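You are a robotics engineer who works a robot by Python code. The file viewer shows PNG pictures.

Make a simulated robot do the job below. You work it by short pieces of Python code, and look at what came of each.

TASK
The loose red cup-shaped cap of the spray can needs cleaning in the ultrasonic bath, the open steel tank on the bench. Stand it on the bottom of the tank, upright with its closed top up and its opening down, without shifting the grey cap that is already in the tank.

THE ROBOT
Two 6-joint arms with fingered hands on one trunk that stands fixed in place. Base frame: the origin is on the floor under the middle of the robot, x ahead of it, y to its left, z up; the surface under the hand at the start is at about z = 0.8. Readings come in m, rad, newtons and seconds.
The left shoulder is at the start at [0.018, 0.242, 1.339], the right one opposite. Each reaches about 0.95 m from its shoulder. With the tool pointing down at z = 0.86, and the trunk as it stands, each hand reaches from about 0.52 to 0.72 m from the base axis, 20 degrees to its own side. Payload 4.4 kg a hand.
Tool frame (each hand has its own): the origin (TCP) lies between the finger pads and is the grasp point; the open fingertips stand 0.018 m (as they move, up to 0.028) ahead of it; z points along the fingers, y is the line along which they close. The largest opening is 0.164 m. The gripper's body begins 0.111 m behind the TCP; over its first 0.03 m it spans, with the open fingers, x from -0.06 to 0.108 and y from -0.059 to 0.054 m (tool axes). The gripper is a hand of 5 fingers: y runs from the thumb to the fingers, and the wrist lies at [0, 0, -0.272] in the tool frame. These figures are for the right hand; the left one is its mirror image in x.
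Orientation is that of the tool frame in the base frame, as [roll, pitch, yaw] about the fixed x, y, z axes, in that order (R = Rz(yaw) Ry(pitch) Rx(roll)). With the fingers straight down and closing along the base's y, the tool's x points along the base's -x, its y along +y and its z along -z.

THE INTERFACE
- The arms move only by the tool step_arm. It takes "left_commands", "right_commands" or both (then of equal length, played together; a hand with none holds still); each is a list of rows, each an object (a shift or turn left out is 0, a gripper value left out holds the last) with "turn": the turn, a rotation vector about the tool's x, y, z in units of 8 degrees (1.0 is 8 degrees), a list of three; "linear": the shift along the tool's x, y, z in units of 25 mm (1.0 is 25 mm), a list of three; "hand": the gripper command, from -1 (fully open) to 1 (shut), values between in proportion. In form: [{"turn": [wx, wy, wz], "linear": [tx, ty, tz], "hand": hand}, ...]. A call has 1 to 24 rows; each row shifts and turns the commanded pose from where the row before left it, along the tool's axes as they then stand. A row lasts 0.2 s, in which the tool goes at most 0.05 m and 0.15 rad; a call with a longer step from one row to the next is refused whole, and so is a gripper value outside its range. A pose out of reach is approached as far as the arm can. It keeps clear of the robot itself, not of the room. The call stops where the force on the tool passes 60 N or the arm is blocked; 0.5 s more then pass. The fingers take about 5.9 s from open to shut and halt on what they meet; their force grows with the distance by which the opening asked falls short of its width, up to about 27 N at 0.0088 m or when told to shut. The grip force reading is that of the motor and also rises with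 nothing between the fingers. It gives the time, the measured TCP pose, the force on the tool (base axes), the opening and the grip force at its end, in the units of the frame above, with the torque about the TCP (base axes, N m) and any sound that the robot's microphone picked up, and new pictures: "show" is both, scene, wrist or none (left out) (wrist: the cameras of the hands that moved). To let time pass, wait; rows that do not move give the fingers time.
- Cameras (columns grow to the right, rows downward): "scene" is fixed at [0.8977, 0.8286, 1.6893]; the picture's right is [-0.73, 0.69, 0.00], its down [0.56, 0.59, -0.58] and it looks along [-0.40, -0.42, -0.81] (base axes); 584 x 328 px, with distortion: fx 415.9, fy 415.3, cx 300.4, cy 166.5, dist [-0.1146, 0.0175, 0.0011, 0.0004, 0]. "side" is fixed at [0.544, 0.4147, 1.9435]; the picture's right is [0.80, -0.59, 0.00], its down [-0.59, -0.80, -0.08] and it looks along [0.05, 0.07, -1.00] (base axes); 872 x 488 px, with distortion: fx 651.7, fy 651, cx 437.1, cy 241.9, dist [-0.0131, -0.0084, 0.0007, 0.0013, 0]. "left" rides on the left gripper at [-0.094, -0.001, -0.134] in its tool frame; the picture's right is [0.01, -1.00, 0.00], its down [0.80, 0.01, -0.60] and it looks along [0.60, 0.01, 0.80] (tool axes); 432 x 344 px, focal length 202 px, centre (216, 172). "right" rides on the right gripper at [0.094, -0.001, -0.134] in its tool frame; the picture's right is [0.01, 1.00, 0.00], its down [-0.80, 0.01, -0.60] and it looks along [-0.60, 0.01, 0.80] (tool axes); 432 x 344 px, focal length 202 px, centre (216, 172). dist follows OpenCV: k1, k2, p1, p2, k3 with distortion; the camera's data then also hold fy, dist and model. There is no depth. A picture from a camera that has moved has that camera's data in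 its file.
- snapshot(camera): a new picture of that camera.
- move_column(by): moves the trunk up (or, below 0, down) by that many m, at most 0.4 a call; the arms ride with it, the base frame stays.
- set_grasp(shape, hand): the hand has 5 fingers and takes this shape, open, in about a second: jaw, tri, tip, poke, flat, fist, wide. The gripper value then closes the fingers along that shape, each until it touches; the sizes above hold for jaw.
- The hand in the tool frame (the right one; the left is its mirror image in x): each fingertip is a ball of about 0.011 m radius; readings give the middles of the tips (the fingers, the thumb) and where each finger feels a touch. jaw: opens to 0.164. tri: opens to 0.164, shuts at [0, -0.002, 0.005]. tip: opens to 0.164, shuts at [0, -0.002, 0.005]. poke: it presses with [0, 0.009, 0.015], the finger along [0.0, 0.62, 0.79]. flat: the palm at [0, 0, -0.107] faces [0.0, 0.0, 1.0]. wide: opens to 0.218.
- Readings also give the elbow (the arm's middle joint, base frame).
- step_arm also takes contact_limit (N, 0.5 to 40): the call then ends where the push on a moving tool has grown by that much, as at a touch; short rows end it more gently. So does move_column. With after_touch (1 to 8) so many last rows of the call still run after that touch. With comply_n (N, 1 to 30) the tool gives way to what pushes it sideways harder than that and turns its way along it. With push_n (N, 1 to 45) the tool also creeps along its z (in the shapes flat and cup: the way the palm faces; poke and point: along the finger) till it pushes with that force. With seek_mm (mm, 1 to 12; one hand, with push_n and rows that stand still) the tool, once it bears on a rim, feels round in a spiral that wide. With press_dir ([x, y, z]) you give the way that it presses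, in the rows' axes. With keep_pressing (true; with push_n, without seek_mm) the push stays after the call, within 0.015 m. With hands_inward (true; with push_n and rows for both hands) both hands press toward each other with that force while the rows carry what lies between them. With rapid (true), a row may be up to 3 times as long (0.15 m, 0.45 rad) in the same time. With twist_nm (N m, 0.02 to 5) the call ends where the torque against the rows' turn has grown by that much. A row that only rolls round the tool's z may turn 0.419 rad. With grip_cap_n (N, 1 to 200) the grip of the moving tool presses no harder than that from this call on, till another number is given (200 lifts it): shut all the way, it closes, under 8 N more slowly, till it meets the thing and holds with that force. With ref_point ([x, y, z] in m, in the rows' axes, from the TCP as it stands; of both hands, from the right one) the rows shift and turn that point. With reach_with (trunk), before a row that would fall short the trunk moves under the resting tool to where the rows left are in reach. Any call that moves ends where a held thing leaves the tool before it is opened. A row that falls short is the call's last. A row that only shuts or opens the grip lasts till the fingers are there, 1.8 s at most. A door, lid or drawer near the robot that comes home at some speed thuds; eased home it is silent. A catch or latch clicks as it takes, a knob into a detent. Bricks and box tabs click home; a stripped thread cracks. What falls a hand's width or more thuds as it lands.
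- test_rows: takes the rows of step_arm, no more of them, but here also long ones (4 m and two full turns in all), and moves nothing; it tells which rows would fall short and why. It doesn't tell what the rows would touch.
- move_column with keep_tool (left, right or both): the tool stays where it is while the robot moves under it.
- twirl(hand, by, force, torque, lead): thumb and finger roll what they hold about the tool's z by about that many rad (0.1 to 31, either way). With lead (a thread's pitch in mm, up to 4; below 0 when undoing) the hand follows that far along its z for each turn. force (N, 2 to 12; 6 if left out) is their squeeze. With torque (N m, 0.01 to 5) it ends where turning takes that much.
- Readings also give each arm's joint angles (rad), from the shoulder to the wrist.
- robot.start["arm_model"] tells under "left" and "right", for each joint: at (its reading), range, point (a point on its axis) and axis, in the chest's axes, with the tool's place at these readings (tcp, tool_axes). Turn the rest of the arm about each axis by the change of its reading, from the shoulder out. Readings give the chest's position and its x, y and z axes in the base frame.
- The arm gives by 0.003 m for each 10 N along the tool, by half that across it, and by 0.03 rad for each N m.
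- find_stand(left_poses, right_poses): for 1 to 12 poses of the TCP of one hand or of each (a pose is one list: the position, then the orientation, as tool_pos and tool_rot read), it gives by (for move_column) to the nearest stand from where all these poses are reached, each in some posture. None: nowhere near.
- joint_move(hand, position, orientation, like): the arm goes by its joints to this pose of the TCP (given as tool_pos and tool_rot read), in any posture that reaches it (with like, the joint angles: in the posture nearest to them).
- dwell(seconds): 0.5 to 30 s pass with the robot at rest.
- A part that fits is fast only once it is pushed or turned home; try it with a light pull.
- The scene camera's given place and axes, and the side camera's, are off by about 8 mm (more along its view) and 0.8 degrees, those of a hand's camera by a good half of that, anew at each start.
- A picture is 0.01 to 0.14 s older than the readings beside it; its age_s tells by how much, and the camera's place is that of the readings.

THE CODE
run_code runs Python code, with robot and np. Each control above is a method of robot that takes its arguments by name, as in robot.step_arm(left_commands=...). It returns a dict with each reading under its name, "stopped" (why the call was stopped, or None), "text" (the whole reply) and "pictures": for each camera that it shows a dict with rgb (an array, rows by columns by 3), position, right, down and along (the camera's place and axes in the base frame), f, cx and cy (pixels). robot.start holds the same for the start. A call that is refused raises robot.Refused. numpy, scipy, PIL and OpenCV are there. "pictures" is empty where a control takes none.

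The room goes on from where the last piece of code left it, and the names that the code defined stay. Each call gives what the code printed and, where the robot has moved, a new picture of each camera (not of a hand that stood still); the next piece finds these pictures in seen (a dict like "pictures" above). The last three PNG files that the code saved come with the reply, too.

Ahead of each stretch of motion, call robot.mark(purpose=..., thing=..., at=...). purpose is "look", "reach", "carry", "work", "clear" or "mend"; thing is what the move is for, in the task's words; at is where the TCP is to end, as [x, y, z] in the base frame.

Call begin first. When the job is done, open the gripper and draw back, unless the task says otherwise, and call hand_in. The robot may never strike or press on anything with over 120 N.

Request:
begin()

```text
The code runs in /workdir/runs/start0.
t: 0.0
left_tool_pos: [0.3799, 0.5633, 1.1186]
left_tool_rot: [3.141, -0.003, 3.142]
left_wrist_force: [0.2, 0.4, 0.0]
left_torque: [0.01, 0.02, 0.03]
left_finger_gap: 0.1638
left_grasp_force: 0.0
left_shape: jaw
left_fingertips: [[-0.0429, 0.0935, 0.0063], [-0.0141, 0.0934, 0.0054], [0.014, 0.0931, 0.0056], [0.0428, 0.0924, 0.0058], [0.0005, -0.0969, 0.0032]]
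left_joint angles: [-0.169, 1.939, 0.0, 1.763, -1.237, 1.335, -1.438]
left_elbow: [0.0502, 0.575, 1.4653]
right_tool_pos: [0.6616, -0.2408, 0.9594]
right_tool_rot: [-3.14, -0.004, 3.141]
right_wrist_force: [0.3, -0.3, 0.2]
right_torque: [0.04, -0.06, 0.0]
right_finger_gap: 0.1639
right_grasp_force: 0.0
right_shape: jaw
right_fingertips: [[0.0426, 0.0929, 0.0076], [0.0136, 0.093, 0.0071], [-0.013, 0.0929, 0.0071], [-0.0435, 0.0928, 0.0071], [0.0005, -0.0951, 0.004]]
right_joint angles: [0.923, 0.25, 0.0, 1.002, 0.284, -1.89, -1.435]
right_elbow: [0.3378, -0.2778, 1.1574]
trunk travel left (down, up): [-0.591, 0.151]
chest position: [0.0094, 0.0035, 1.3376]
chest axes: [[0.9999, 0.0, -0.0113], [0.0, 1.0, -0.0027], [0.0113, 0.0027, 0.9999]]
at 0 s; pictures: scene, right, left, side
```

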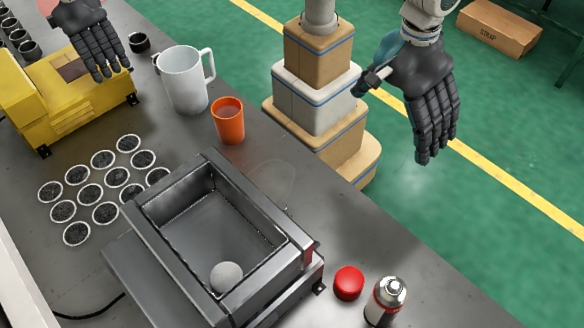

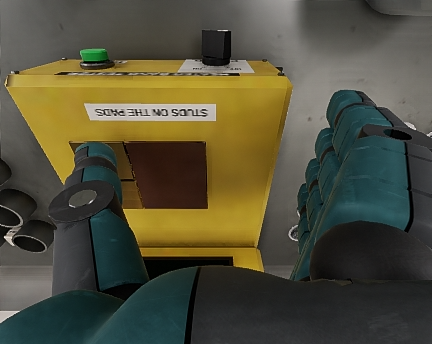

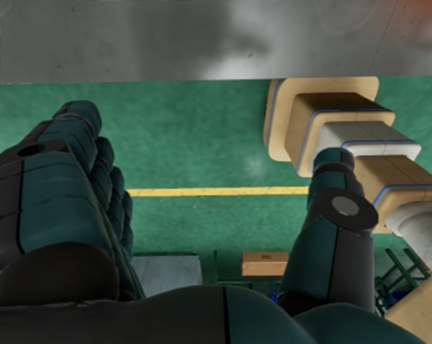

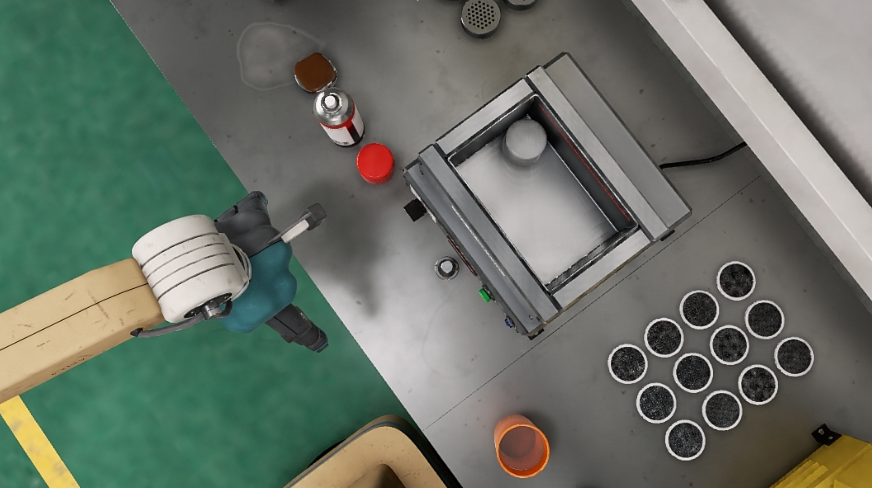

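```python
import cv2, json
from PIL import Image
S=robot.start
print(S.keys())
for k,v in S['pictures'].items():
    print(k,{a:(b if a!='rgb' else b.shape) for a,b in v.items()})
print(S['arm_model'])
def up(rgb,box,s,name):
    x0,y0,x1,y1=box
    im=cv2.resize(np.ascontiguousarray(rgb[y0:y1,x0:x1]),None,fx=s,fy=s,interpolation=cv2.INTER_CUBIC)
    Image.fromarray(im).save(name)
up(S['pictures']['side']['rgb'],(280,30,720,360),3,'a.png')
up(S['pictures']['scene']['rgb'],(90,120,430,328),4,'b.png')
```

```text
dict_keys(['stopped', 'text', 't', 'left_tool_pos', 'left_tool_rot', 'left_wrist_force', 'left_torque', 'left_finger_gap', 'left_grasp_force', 'left_shape', 'left_fingertips', 'left_joint angles', 'left_elbow', 'right_tool_pos', 'right_tool_rot', 'right_wrist_force', 'right_torque', 'right_finger_gap', 'right_grasp_force', 'right_shape', 'right_fingertips', 'right_joint angles', 'right_elbow', 'trunk travel left (down, up)', 'chest position', 'chest axes', 'pictures', 'arm_model'])
scene {'position': array([0.8977, 0.8286, 1.6893]), 'right': array([-0.7262,  0.6875,  0.    ]), 'down': array([ 0.5592,  0.5906, -0.5818]), 'along': array([-0.4   , -0.4225, -0.8133]), 'f': 415.9, 'cx': 300.4, 'cy': 166.5, 'fy': 415.3, 'dist': array([-0.1146,  0.0175,  0.0011,  0.0004,  0.    ]), 'model': 'radial', 'age_s': 0.056, 'rgb': (328, 584, 3)}
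right {'position': array([ 0.568 , -0.2417,  1.0938]), 'right': array([-0.0129,  0.9999, -0.0029]), 'down': array([0.8016, 0.012 , 0.5978]), 'along': array([ 0.5977,  0.0054, -0.8016]), 'f': 202.3, 'cx': 216.0, 'cy': 172.0, 'age_s': 0.049, 'rgb': (344, 432, 3)}
left {'position': array([0.4762, 0.5627, 1.2528]), 'right': array([-1.300e-02, -9.999e-01,  4.000e-04]), 'down': array([-0.7974,  0.0106,  0.6034]), 'along': array([-0.6033,  0.0076, -0.7975]), 'f': 202.3, 'cx': 216.0, 'cy': 172.0, 'age_s': 0.053, 'rgb': (344, 432, 3)}
side {'position': array([0.544 , 0.4147, 1.9435]), 'right': array([ 0.8049, -0.5934,  0.    ]), 'down': array([-0.5913, -0.802 , -0.0838]), 'along': array([ 0.0498,  0.0675, -0.9965]), 'f': 651.7, 'cx': 437.1, 'cy': 241.9, 'fy': 651.0, 'dist': array([-0.0131, -0.0084,  0.0007,  0.0013,  0.    ]), 'model': 'radial', 'age_s': 0.069, 'rgb': (488, 872, 3)}
{'left': {'at': [-0.17, 1.93889, 0.0, 1.76208, -1.23761, 1.33448, -1.43815], 'range': [[-1.15192, 2.96706], [-0.40143, 2.56563], [0.0, 0.0], [0.03491, 2.51327], [-2.86234, 2.86234], [-2.00713, 2.00713], [-3.00197, 3.00197]], 'point': [[0.0119, 0.1668, 0.0016], [0.0083, 0.2387, 0.002], [0.0093, 0.3376, 0.0404], [0.042, 0.5699, 0.125], [0.1491, 0.5851, 0.1119], [0.3636, 0.5567, 0.0628], [0.3644, 0.557, 0.0078]], 'axis': [[0.0018, -0.9545, -0.2981], [0.9865, 0.0504, -0.1555], [0.0, 0.0, 0.0], [-0.1632, 0.358, -0.9193], [-0.9668, 0.1278, 0.2214], [0.1326, 0.9912, 0.0066], [-0.0138, -0.0049, 0.9999]], 'slides': [False, False, False, False, False, False, False], 'tcp': [0.3674, 0.5581, -0.2091], 'tool_axes': [[-0.9999, 0.0004, -0.0138], [0.0004, 1.0, 0.0049], [0.0138, 0.0049, -0.9999]]}, 'right': {'at': [0.92398, 0.25011, 0.0, 1.00147, 0.28484, -1.89089, -1.43518], 'range': [[-1.15192, 2.96706], [-0.40143,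 2.56563], [0.0, 0.0], [0.03491, 2.51327], [-2.86234, 2.86234], [-2.00713, 2.00713], [-3.00197, 3.00197]], 'point': [[0.0119, -0.174, 0.0006], [0.0288, -0.2435, 0.0086], [0.1138, -0.2572, -0.0534], [0.3304, -0.2818, -0.1747], [0.4389, -0.2757, -0.1681], [0.6465, -0.2474, -0.0948], [0.6474, -0.2472, -0.1498]], 'axis': [[-0.0018, -0.9561, 0.2929], [-0.598, -0.2338, -0.7666], [0.0, 0.0, 0.0], [0.0382, -0.9637, 0.2641], [0.9353, 0.1276, 0.3302], [0.1356, -0.9908, -0.0013], [0.016, 0.0035, -0.9999]], 'slides': [False, False, False, False, False, False, False], 'tcp': [0.6509, -0.2464, -0.3668], 'tool_axes': [[-0.9999, -0.0003, -0.016], [-0.0004, 1.0, 0.0035], [0.016, 0.0035, -0.9999]]}}
at 0 s; pictures: a.png, b.png
```

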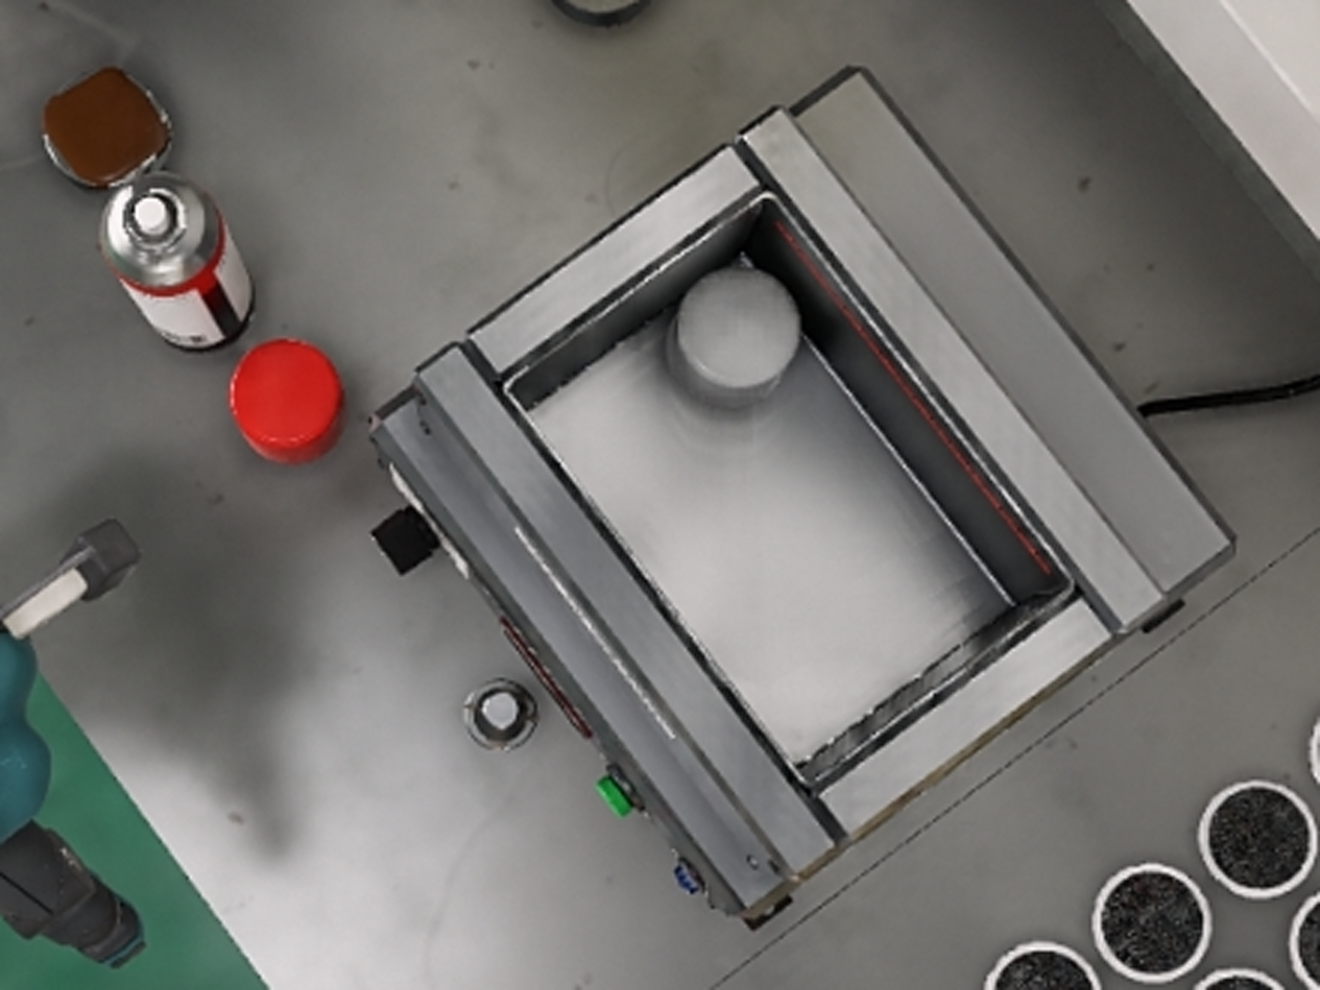

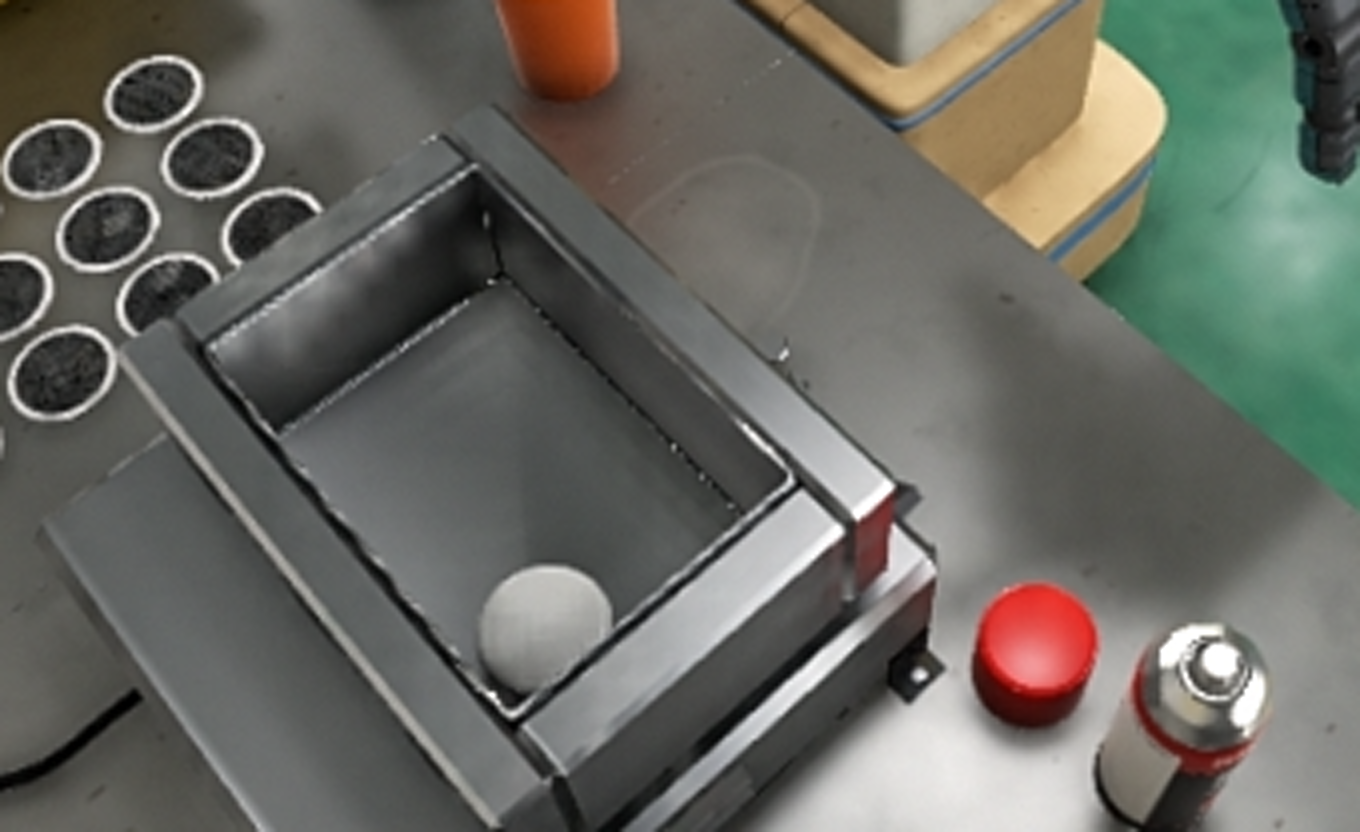

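```python
from scipy.spatial.transform import Rotation as Rot
def Kd(c):
    K=np.array([[c['f'],0,c['cx']],[0,c.get('fy',c['f']),c['cy']],[0,0,1.]])
    return K,np.array(c.get('dist',np.zeros(5)),float)
def ray(c,uv):
    K,d=Kd(c)
    p=cv2.undistortPoints(np.array([[uv]],float),K,d)[0,0]
    r=p[0]*np.array(c['right'])+p[1]*np.array(c['down'])+np.array(c['along'])
    return np.array(c['position']),r/np.linalg.norm(r)
def atz(c,uv,z):
    o,r=ray(c,uv); return o+r*(z-o[2])/r[2]
def proj(c,P):
    K,d=Kd(c); P=np.atleast_2d(P)-c['position']
    Q=np.stack([P@c['right'],P@c['down'],P@c['along']],1)
    return cv2.projectPoints(Q,np.zeros(3),np.zeros(3),K,d)[0][:,0]
def tri(obs):
    A=np.zeros((3,3));b=np.zeros(3);rs=[]
    for c,uv in obs:
        o,r=ray(c,uv);M=np.eye(3)-np.outer(r,r);A+=M;b+=M@o;rs.append((o,M))
    p=np.linalg.solve(A,b)
    return p,[float(np.linalg.norm(M@(p-o))) for o,M in rs]
np.set_printoptions(precision=4,suppress=True,linewidth=150)
sd=S['pictures']['side'];sc=S['pictures']['scene']
A=lambda x,y:(280+(x+.5)/3-.5,30+(y+.5)/3-.5)
B=lambda x,y:(90+(x+.5)/4-.5,120+(y+.5)/4-.5)
pairs={'rim near-left':(A(503,384),B(795,482)),'rim far-left':(A(768,193),B(512,718)),'rim far-right':(A(1073,587),B(207,350)),'rim near-right':(A(812,790),B(478,167)),
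'floor near-right':(A(800,765),B(498,279)),'floor far-right':(A(1012,603),B(280,432)),
'red top':(A(287,393),B(1038,637)),'grey top':(A(739,327),B(546,626)),'nozzle':(A(151,213),B(1218,660)),
'outer near-left':(A(418,372),B(893,487)),'outer far-right':(A(1165,597),B(122,347)),
'foot':(A(0,0),B(0,0)),
'orange cup top':((521,449),(227,107)),
'pot1':((627.5,363.5),(158,176)),'pot4':((736,280),(76.5,233)),'potn':((685,440),(128,143.5)),'pot f':((794,356),(50,191.5))}
for k,(a,b) in pairs.items():
    print(k,*tri([(sd,a),(sc,b)]))
r=robot.snapshot(camera='side'); print(r.keys())
def avg(cam,n=8):
    ims=[robot.snapshot(camera=cam)['pictures'][cam] for i in range(n)]
    c=dict(ims[0]); c['rgb']=np.mean([i['rgb'].astype(float) for i in ims],0).round().astype(np.uint8); return c
sd=avg('side');sc=avg('scene')
up(sd['rgb'],(290,70,430,200),8,'a.png')
up(sc['rgb'],(300,245,420,328),10,'b.png')
```

```text
rim near-left [0.681  0.5708 0.9846] [0.0023982473647416454, 0.002398247364741582]
rim far-left [0.8456 0.5703 0.9862] [0.0021891901182581434, 0.0021891901182578455]
rim far-right [0.8461 0.3227 0.9889] [0.002628281100514645, 0.002628281100514488]
rim near-right [0.6815 0.3201 0.9841] [0.0005890603428304884, 0.0005890603428304123]
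floor near-right [0.695  0.3274 0.8964] [0.0017527637148180514, 0.0017527637148181511]
floor far-right [0.8395 0.3285 0.9008] [0.00027884805595508496, 0.00027884805595488536]
red top [0.5989 0.6687 0.8206] [0.001444355114060563, 0.0014443551140606505]
grey top [0.8039 0.5295 0.9417] [0.0019732730499058353, 0.00197327304990573]
nozzle [0.5916 0.7582 0.9503] [0.0016698238418108224, 0.0016698238418109779]
outer near-left [0.6499 0.6021 0.9819] [0.001108387822729592, 0.0011083878227294449]
outer far-right [0.8779 0.2928 0.9913] [0.0017292027348737307, 0.0017292027348737578]
foot [0.7208 0.6197 1.4928] [0.1552549502499139, 0.15525495024991373]
orange cup top [0.5105 0.1411 0.8907] [0.002944291006130454, 0.002944291006130477]
pot1 [0.7471 0.1192 0.7809] [0.003043409628132101, 0.0030434096281318815]
pot4 [0.9946 0.12   0.7775] [0.002566855309033827, 0.002566855309033686]
potn [ 0.7489 -0.0501  0.7692] [0.0029104146079772914, 0.0029104146079771596]
pot f [ 0.9941 -0.0473  0.7775] [0.002859469469500892, 0.002859469469500825]
dict_keys(['stopped', 'text', 'taken', 'pictures'])
at 0 s; pictures: a.png, b.png
```

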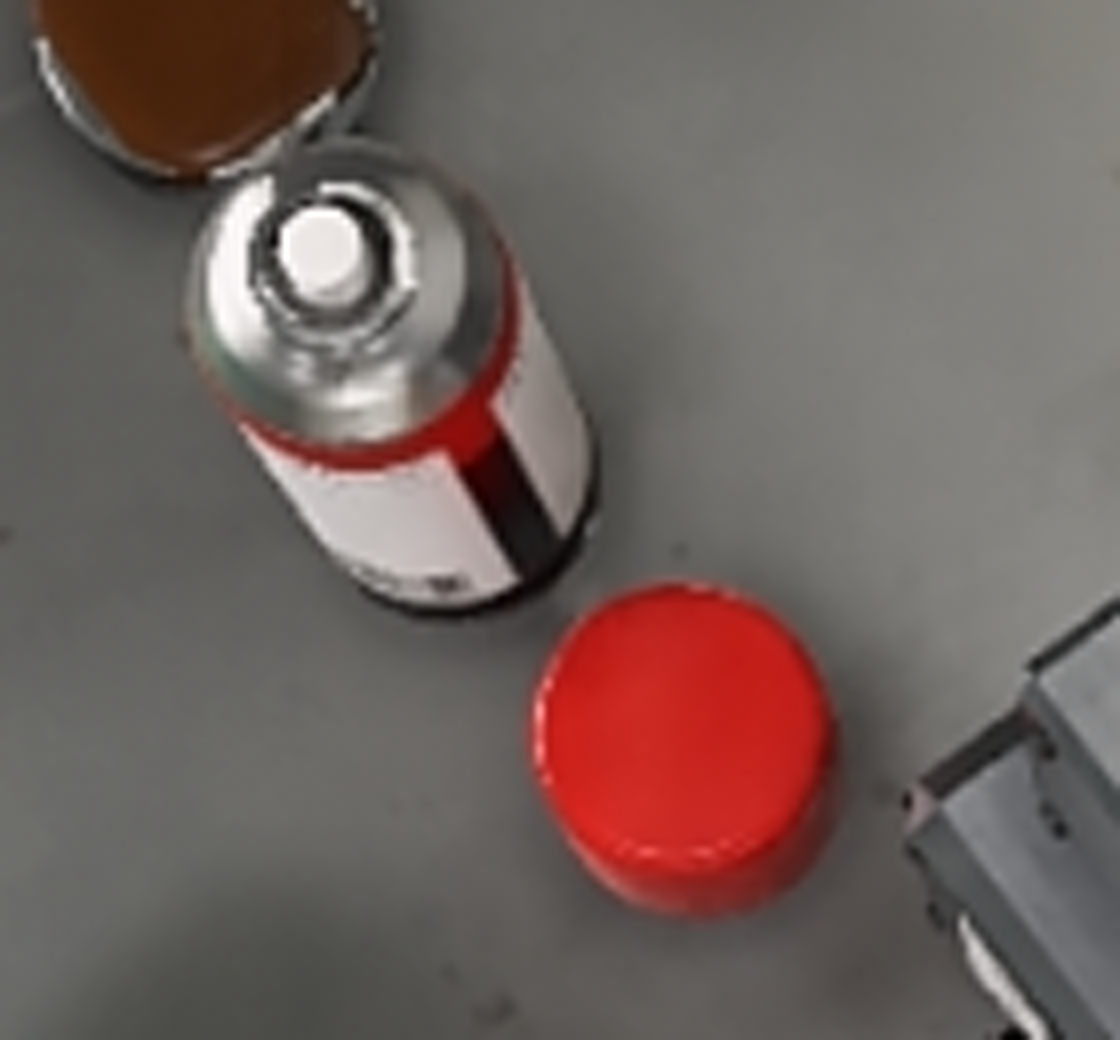

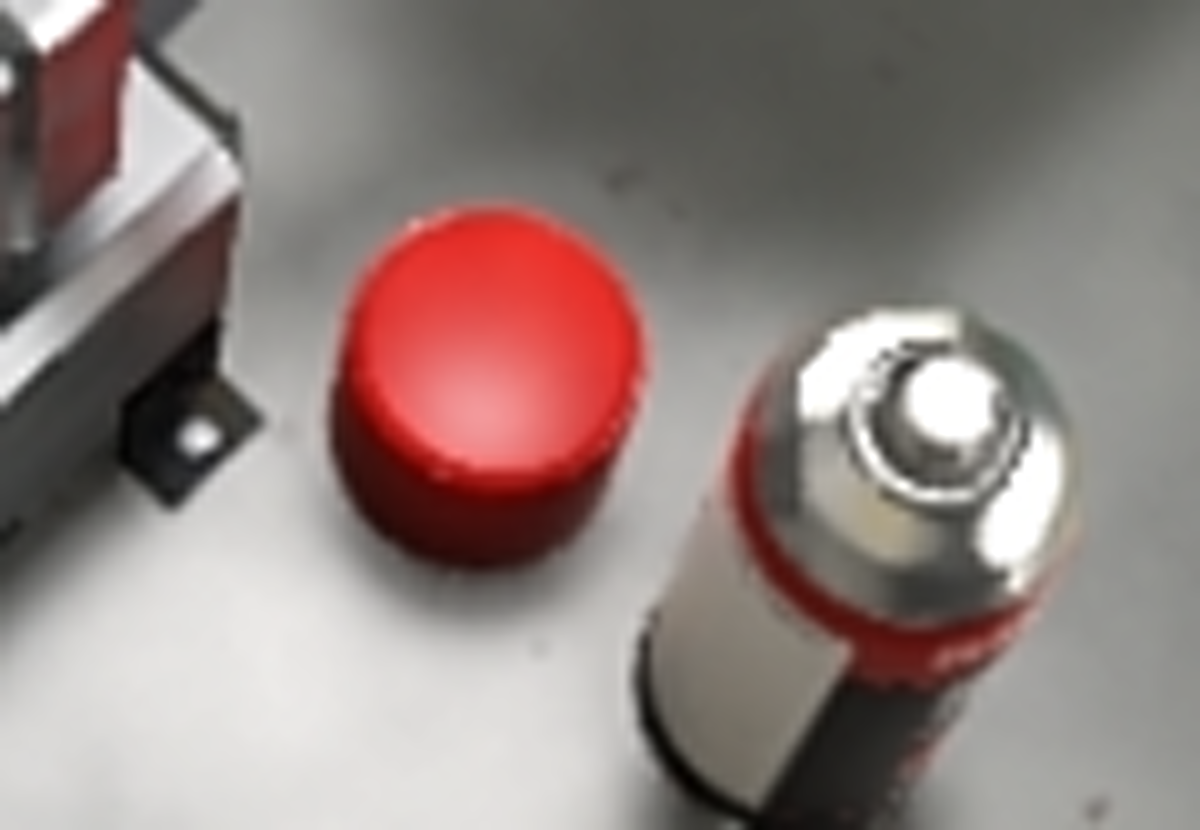

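```python
def pose(r,h='left'):
    return np.array(r[h+'_tool_pos']),Rot.from_euler('xyz',r[h+'_tool_rot']).as_matrix()
def overlay(c,box,s,name,pts=(),lines=()):
    x0,y0,x1,y1=box
    im=cv2.resize(np.ascontiguousarray(c['rgb'][y0:y1,x0:x1]),None,fx=s,fy=s,interpolation=cv2.INTER_CUBIC)
    im=(255*(im/255.)**0.7).astype(np.uint8)
    T=lambda P:((proj(c,P)-[x0,y0]+.5)*s-.5)
    for P in pts:
        for u in T(P): cv2.circle(im,tuple(int(round(a)) for a in u),3,(255,255,0),-1)
    for L in lines:
        cv2.polylines(im,[T(L).round().astype(np.int32)],False,(0,255,255),1,cv2.LINE_AA)
    Image.fromarray(im).save(name)
pL,RL=pose(S);pR,RR=pose(S,'right')
tipsL=np.array(S['left_fingertips'])@RL.T+pL;tipsR=np.array(S['right_fingertips'])@RR.T+pR
ex=np.array([[-.094,-.001,-.134],[0,0,-.272],[0,0,-.107],[0,0,-.173]])@RL.T+pL
overlay(sd,(120,170,350,370),5,'a.png',[tipsL,ex])
overlay(sc,(330,0,490,180),6,'b.png',[tipsL,ex])
overlay(sc,(20,0,170,110),7,'c.png',[tipsR])
def Rtool(fdir,tilt,roll=0):
    # fdir: azimuth of tool y (deg); tilt: wrist leans away from camera side
    R0=np.array([[-1,0,0],[0,1,0],[0,0,-1.]]).T
    return Rot.from_euler('z',fdir-90,degrees=True).as_matrix()@Rot.from_euler('x',roll,degrees=True).as_matrix()@Rot.from_euler('y',-tilt,degrees=True).as_matrix()@R0
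def P6(p,R): return list(map(float,p))+list(map(float,Rot.from_matrix(R).as_euler('xyz')))
print(Rtool(90,20))
for t in (0,10,20,30):
  for name,p,fd in (('pick',[.599,.669,.81],150),('pick',[.599,.669,.81],170),('place',[.765,.41,.93],90)):
    r=robot.find_stand(left_poses=[P6(p,Rtool(fd,t))]); print(name,fd,t,r['text'])
```

```text
[[-0.9397  0.      0.342 ]
 [ 0.      1.      0.    ]
 [-0.342   0.     -0.9397]]
pick 150 0 by: None
pick 170 0 by: None
place 90 0 by: None
pick 150 10 by: None
pick 170 10 by: None
place 90 10 by: None
pick 150 20 by: -0.4
pick 170 20 by: -0.3
place 90 20 by: None
pick 150 30 by: -0.4
pick 170 30 by: -0.3
place 90 30 by: -0.2
at 0 s; pictures: scene, side, a.png, b.png, c.png
```

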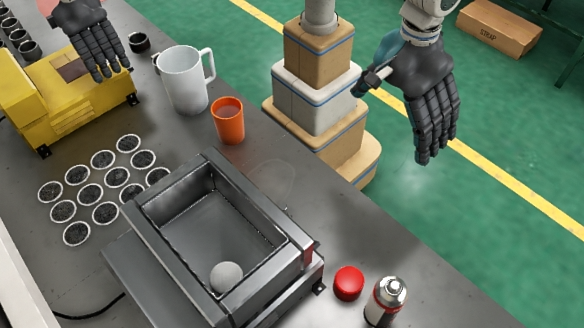

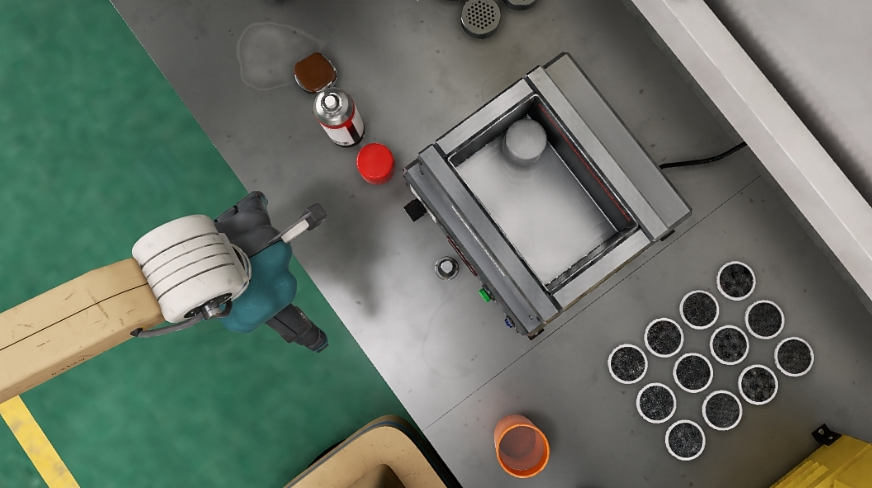

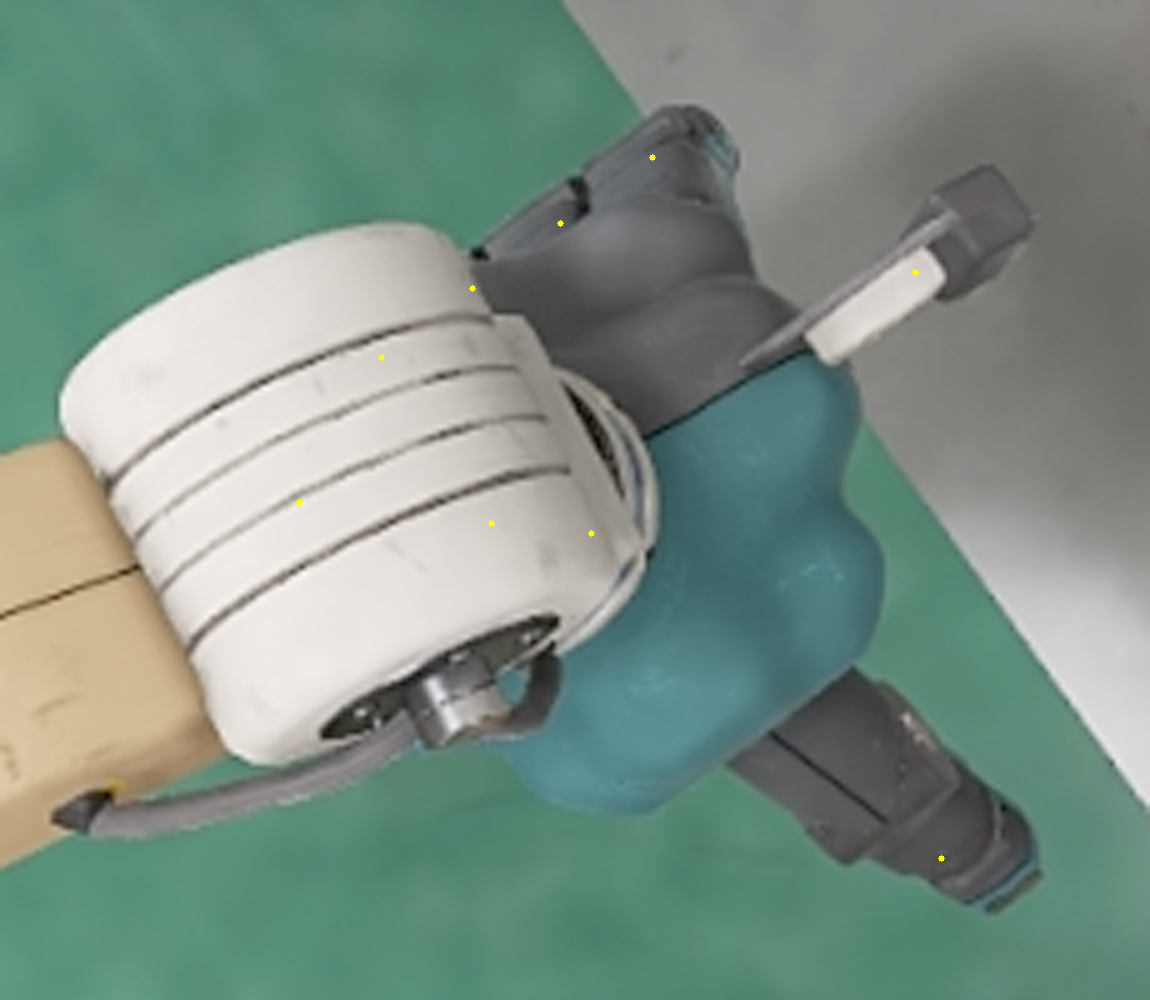

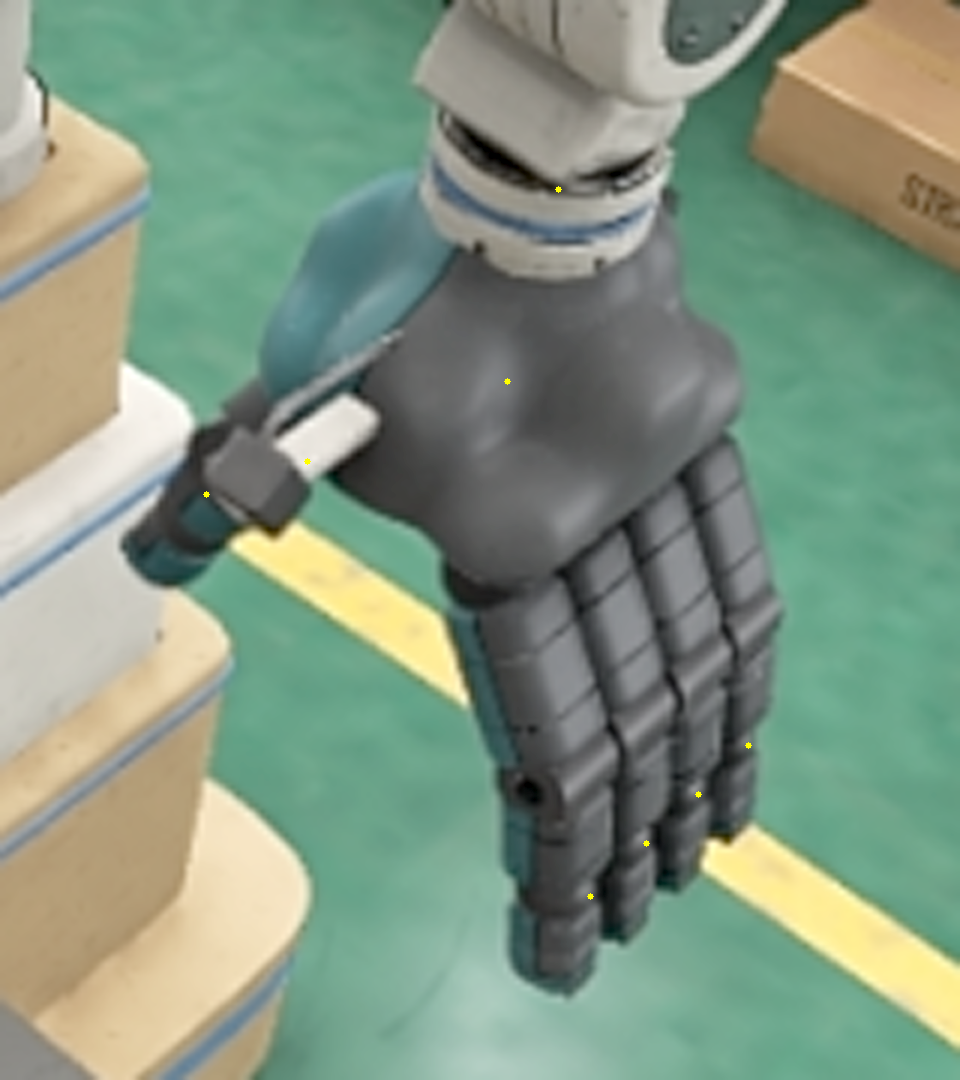

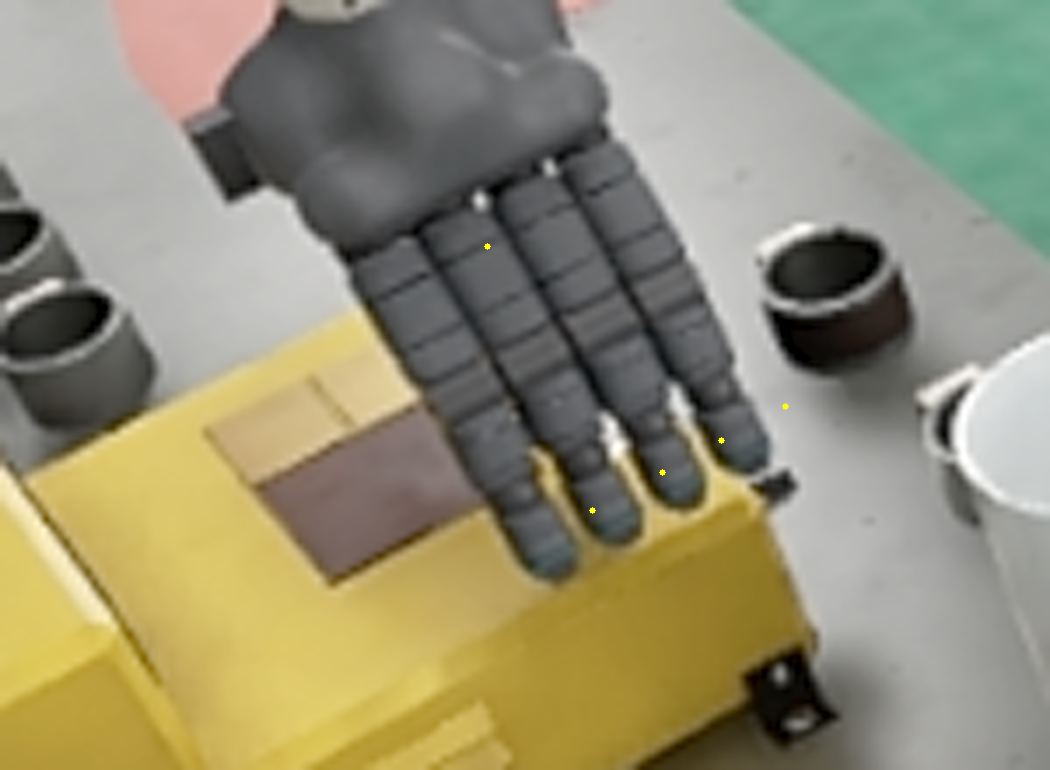

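```python
lc=avg('left');rc=avg('right')
overlay(lc,(0,0,432,344),3,'a.png',[tipsL])
overlay(rc,(0,0,432,344),3,'b.png',[tipsR])
overlay(sc,(0,0,300,260),4,'c.png',[])
```

```text
at 0 s; pictures: a.png, b.png, c.png
```

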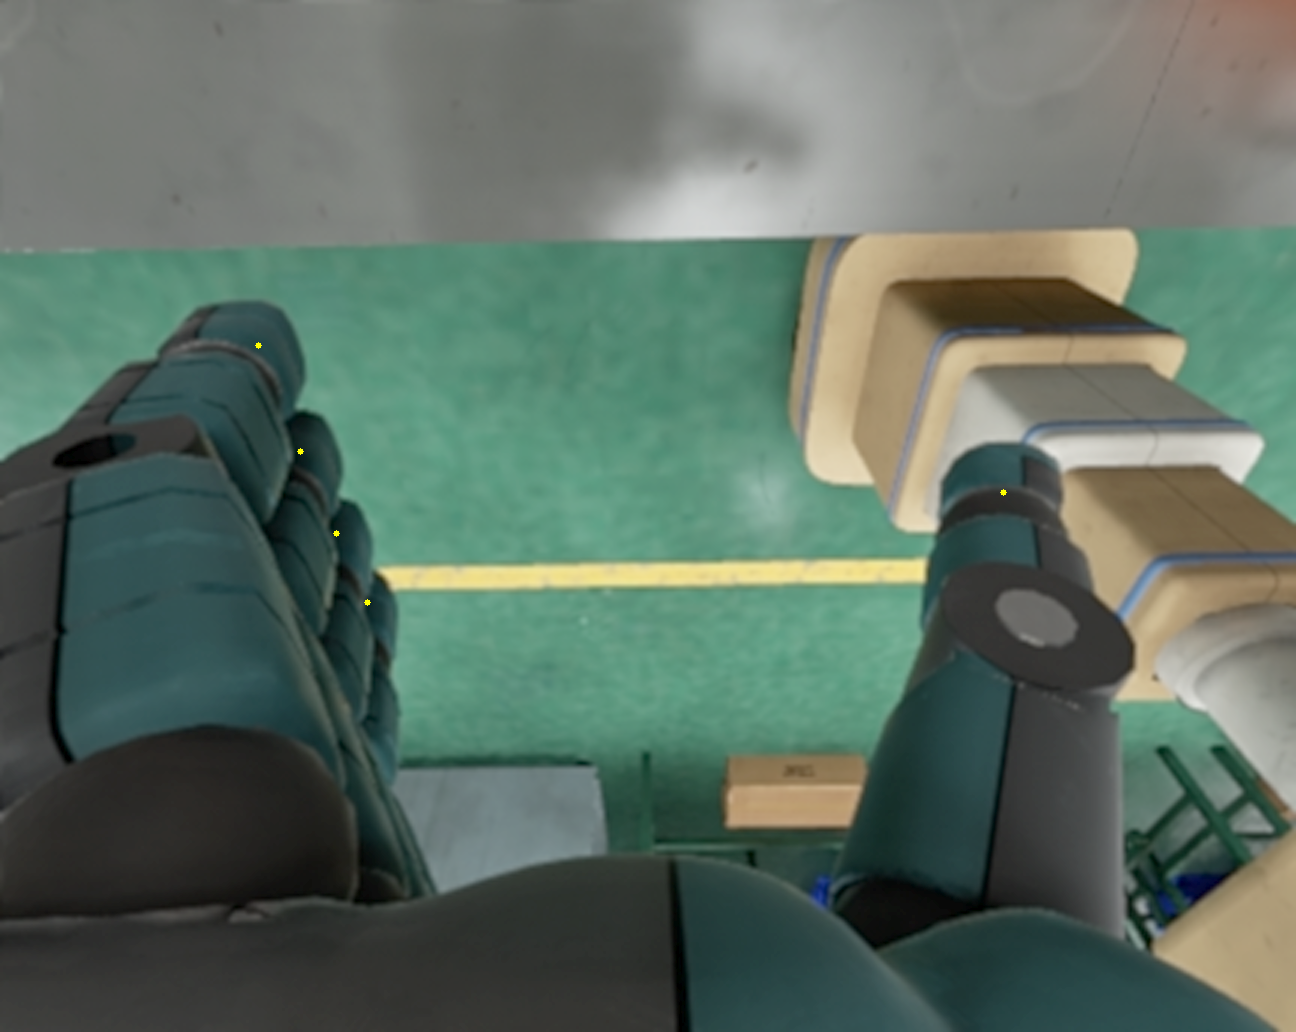

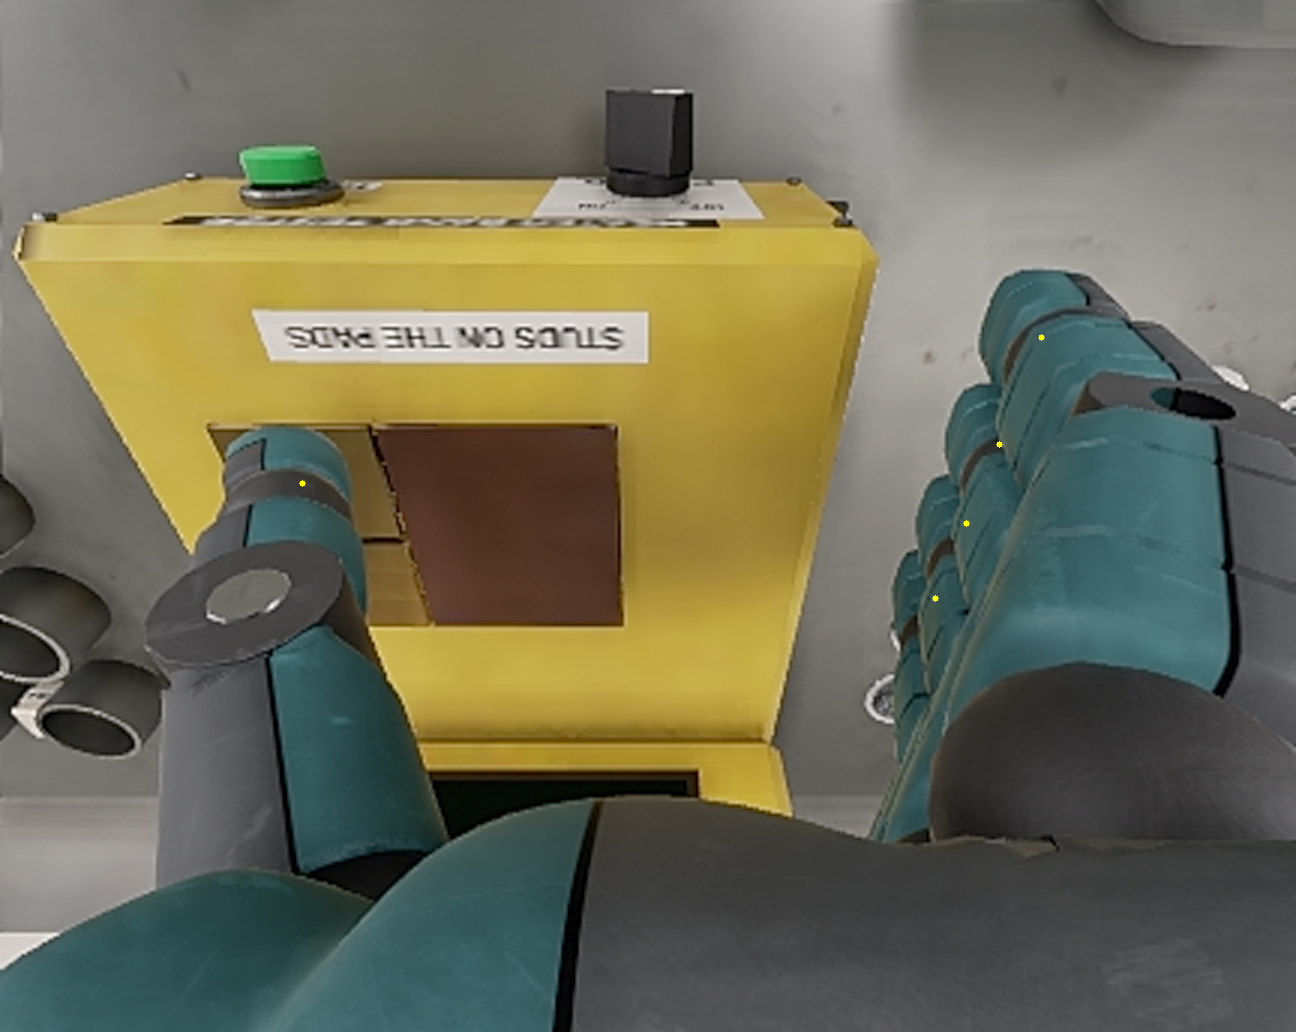

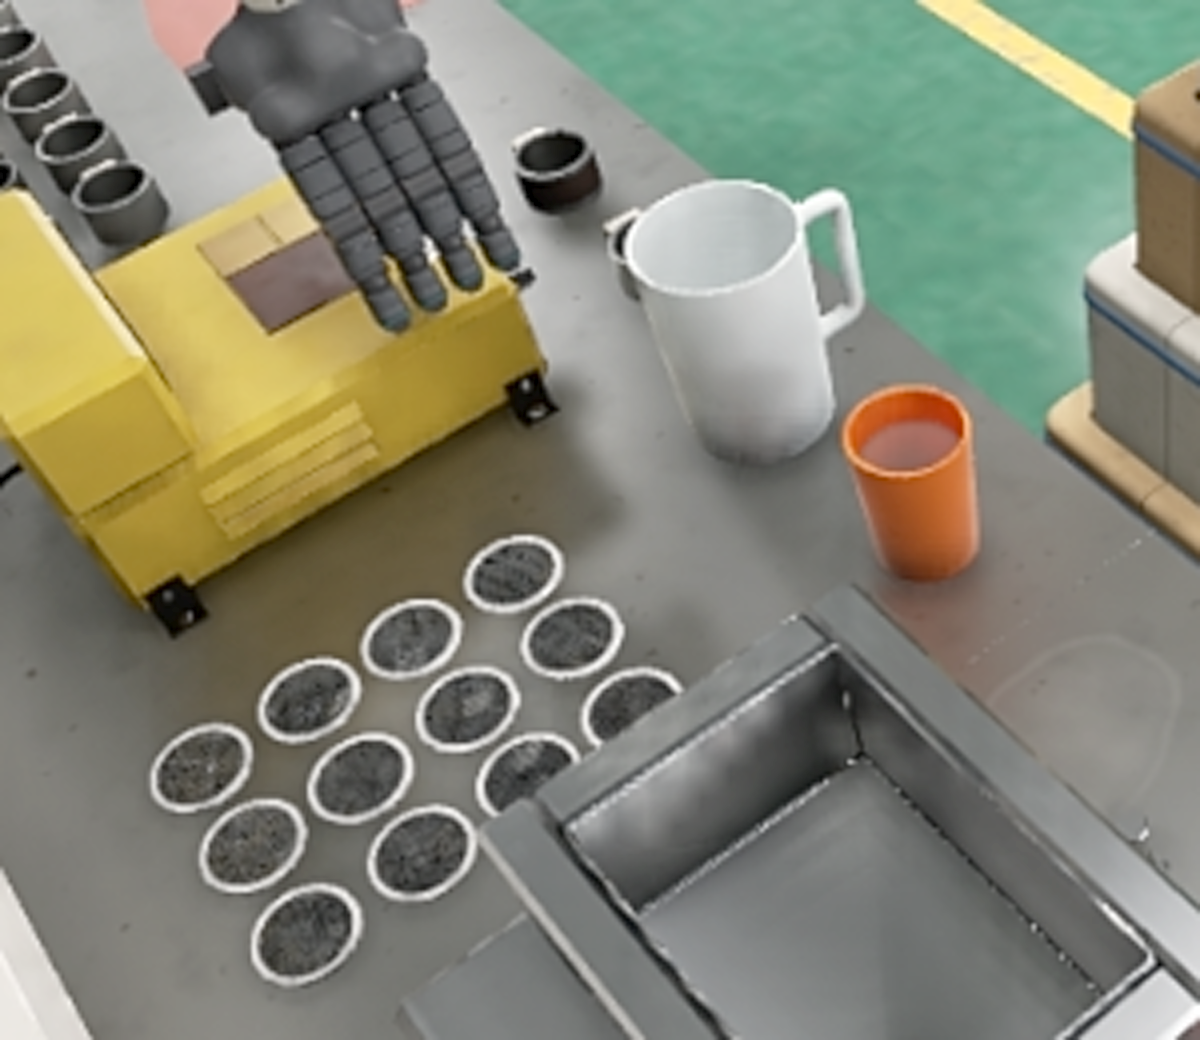

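```python
def enh(c,box,s,name,sig=6,g=4):
    x0,y0,x1,y1=box
    im=c['rgb'].astype(np.float32); bl=cv2.GaussianBlur(im,(0,0),sig)
    e=np.clip(128+g*(im-bl)+0.4*(bl-128),0,255).astype(np.uint8)
    Image.fromarray(cv2.resize(np.ascontiguousarray(e[y0:y1,x0:x1]),None,fx=s,fy=s,interpolation=cv2.INTER_CUBIC)).save(name)
enh(sd,(150,30,560,460),3,'a.png')
enh(sc,(220,110,540,328),4,'b.png')
enh(lc,(0,0,432,110),3,'c.png')
```

```text
at 0 s; pictures: a.png, b.png, c.png
```

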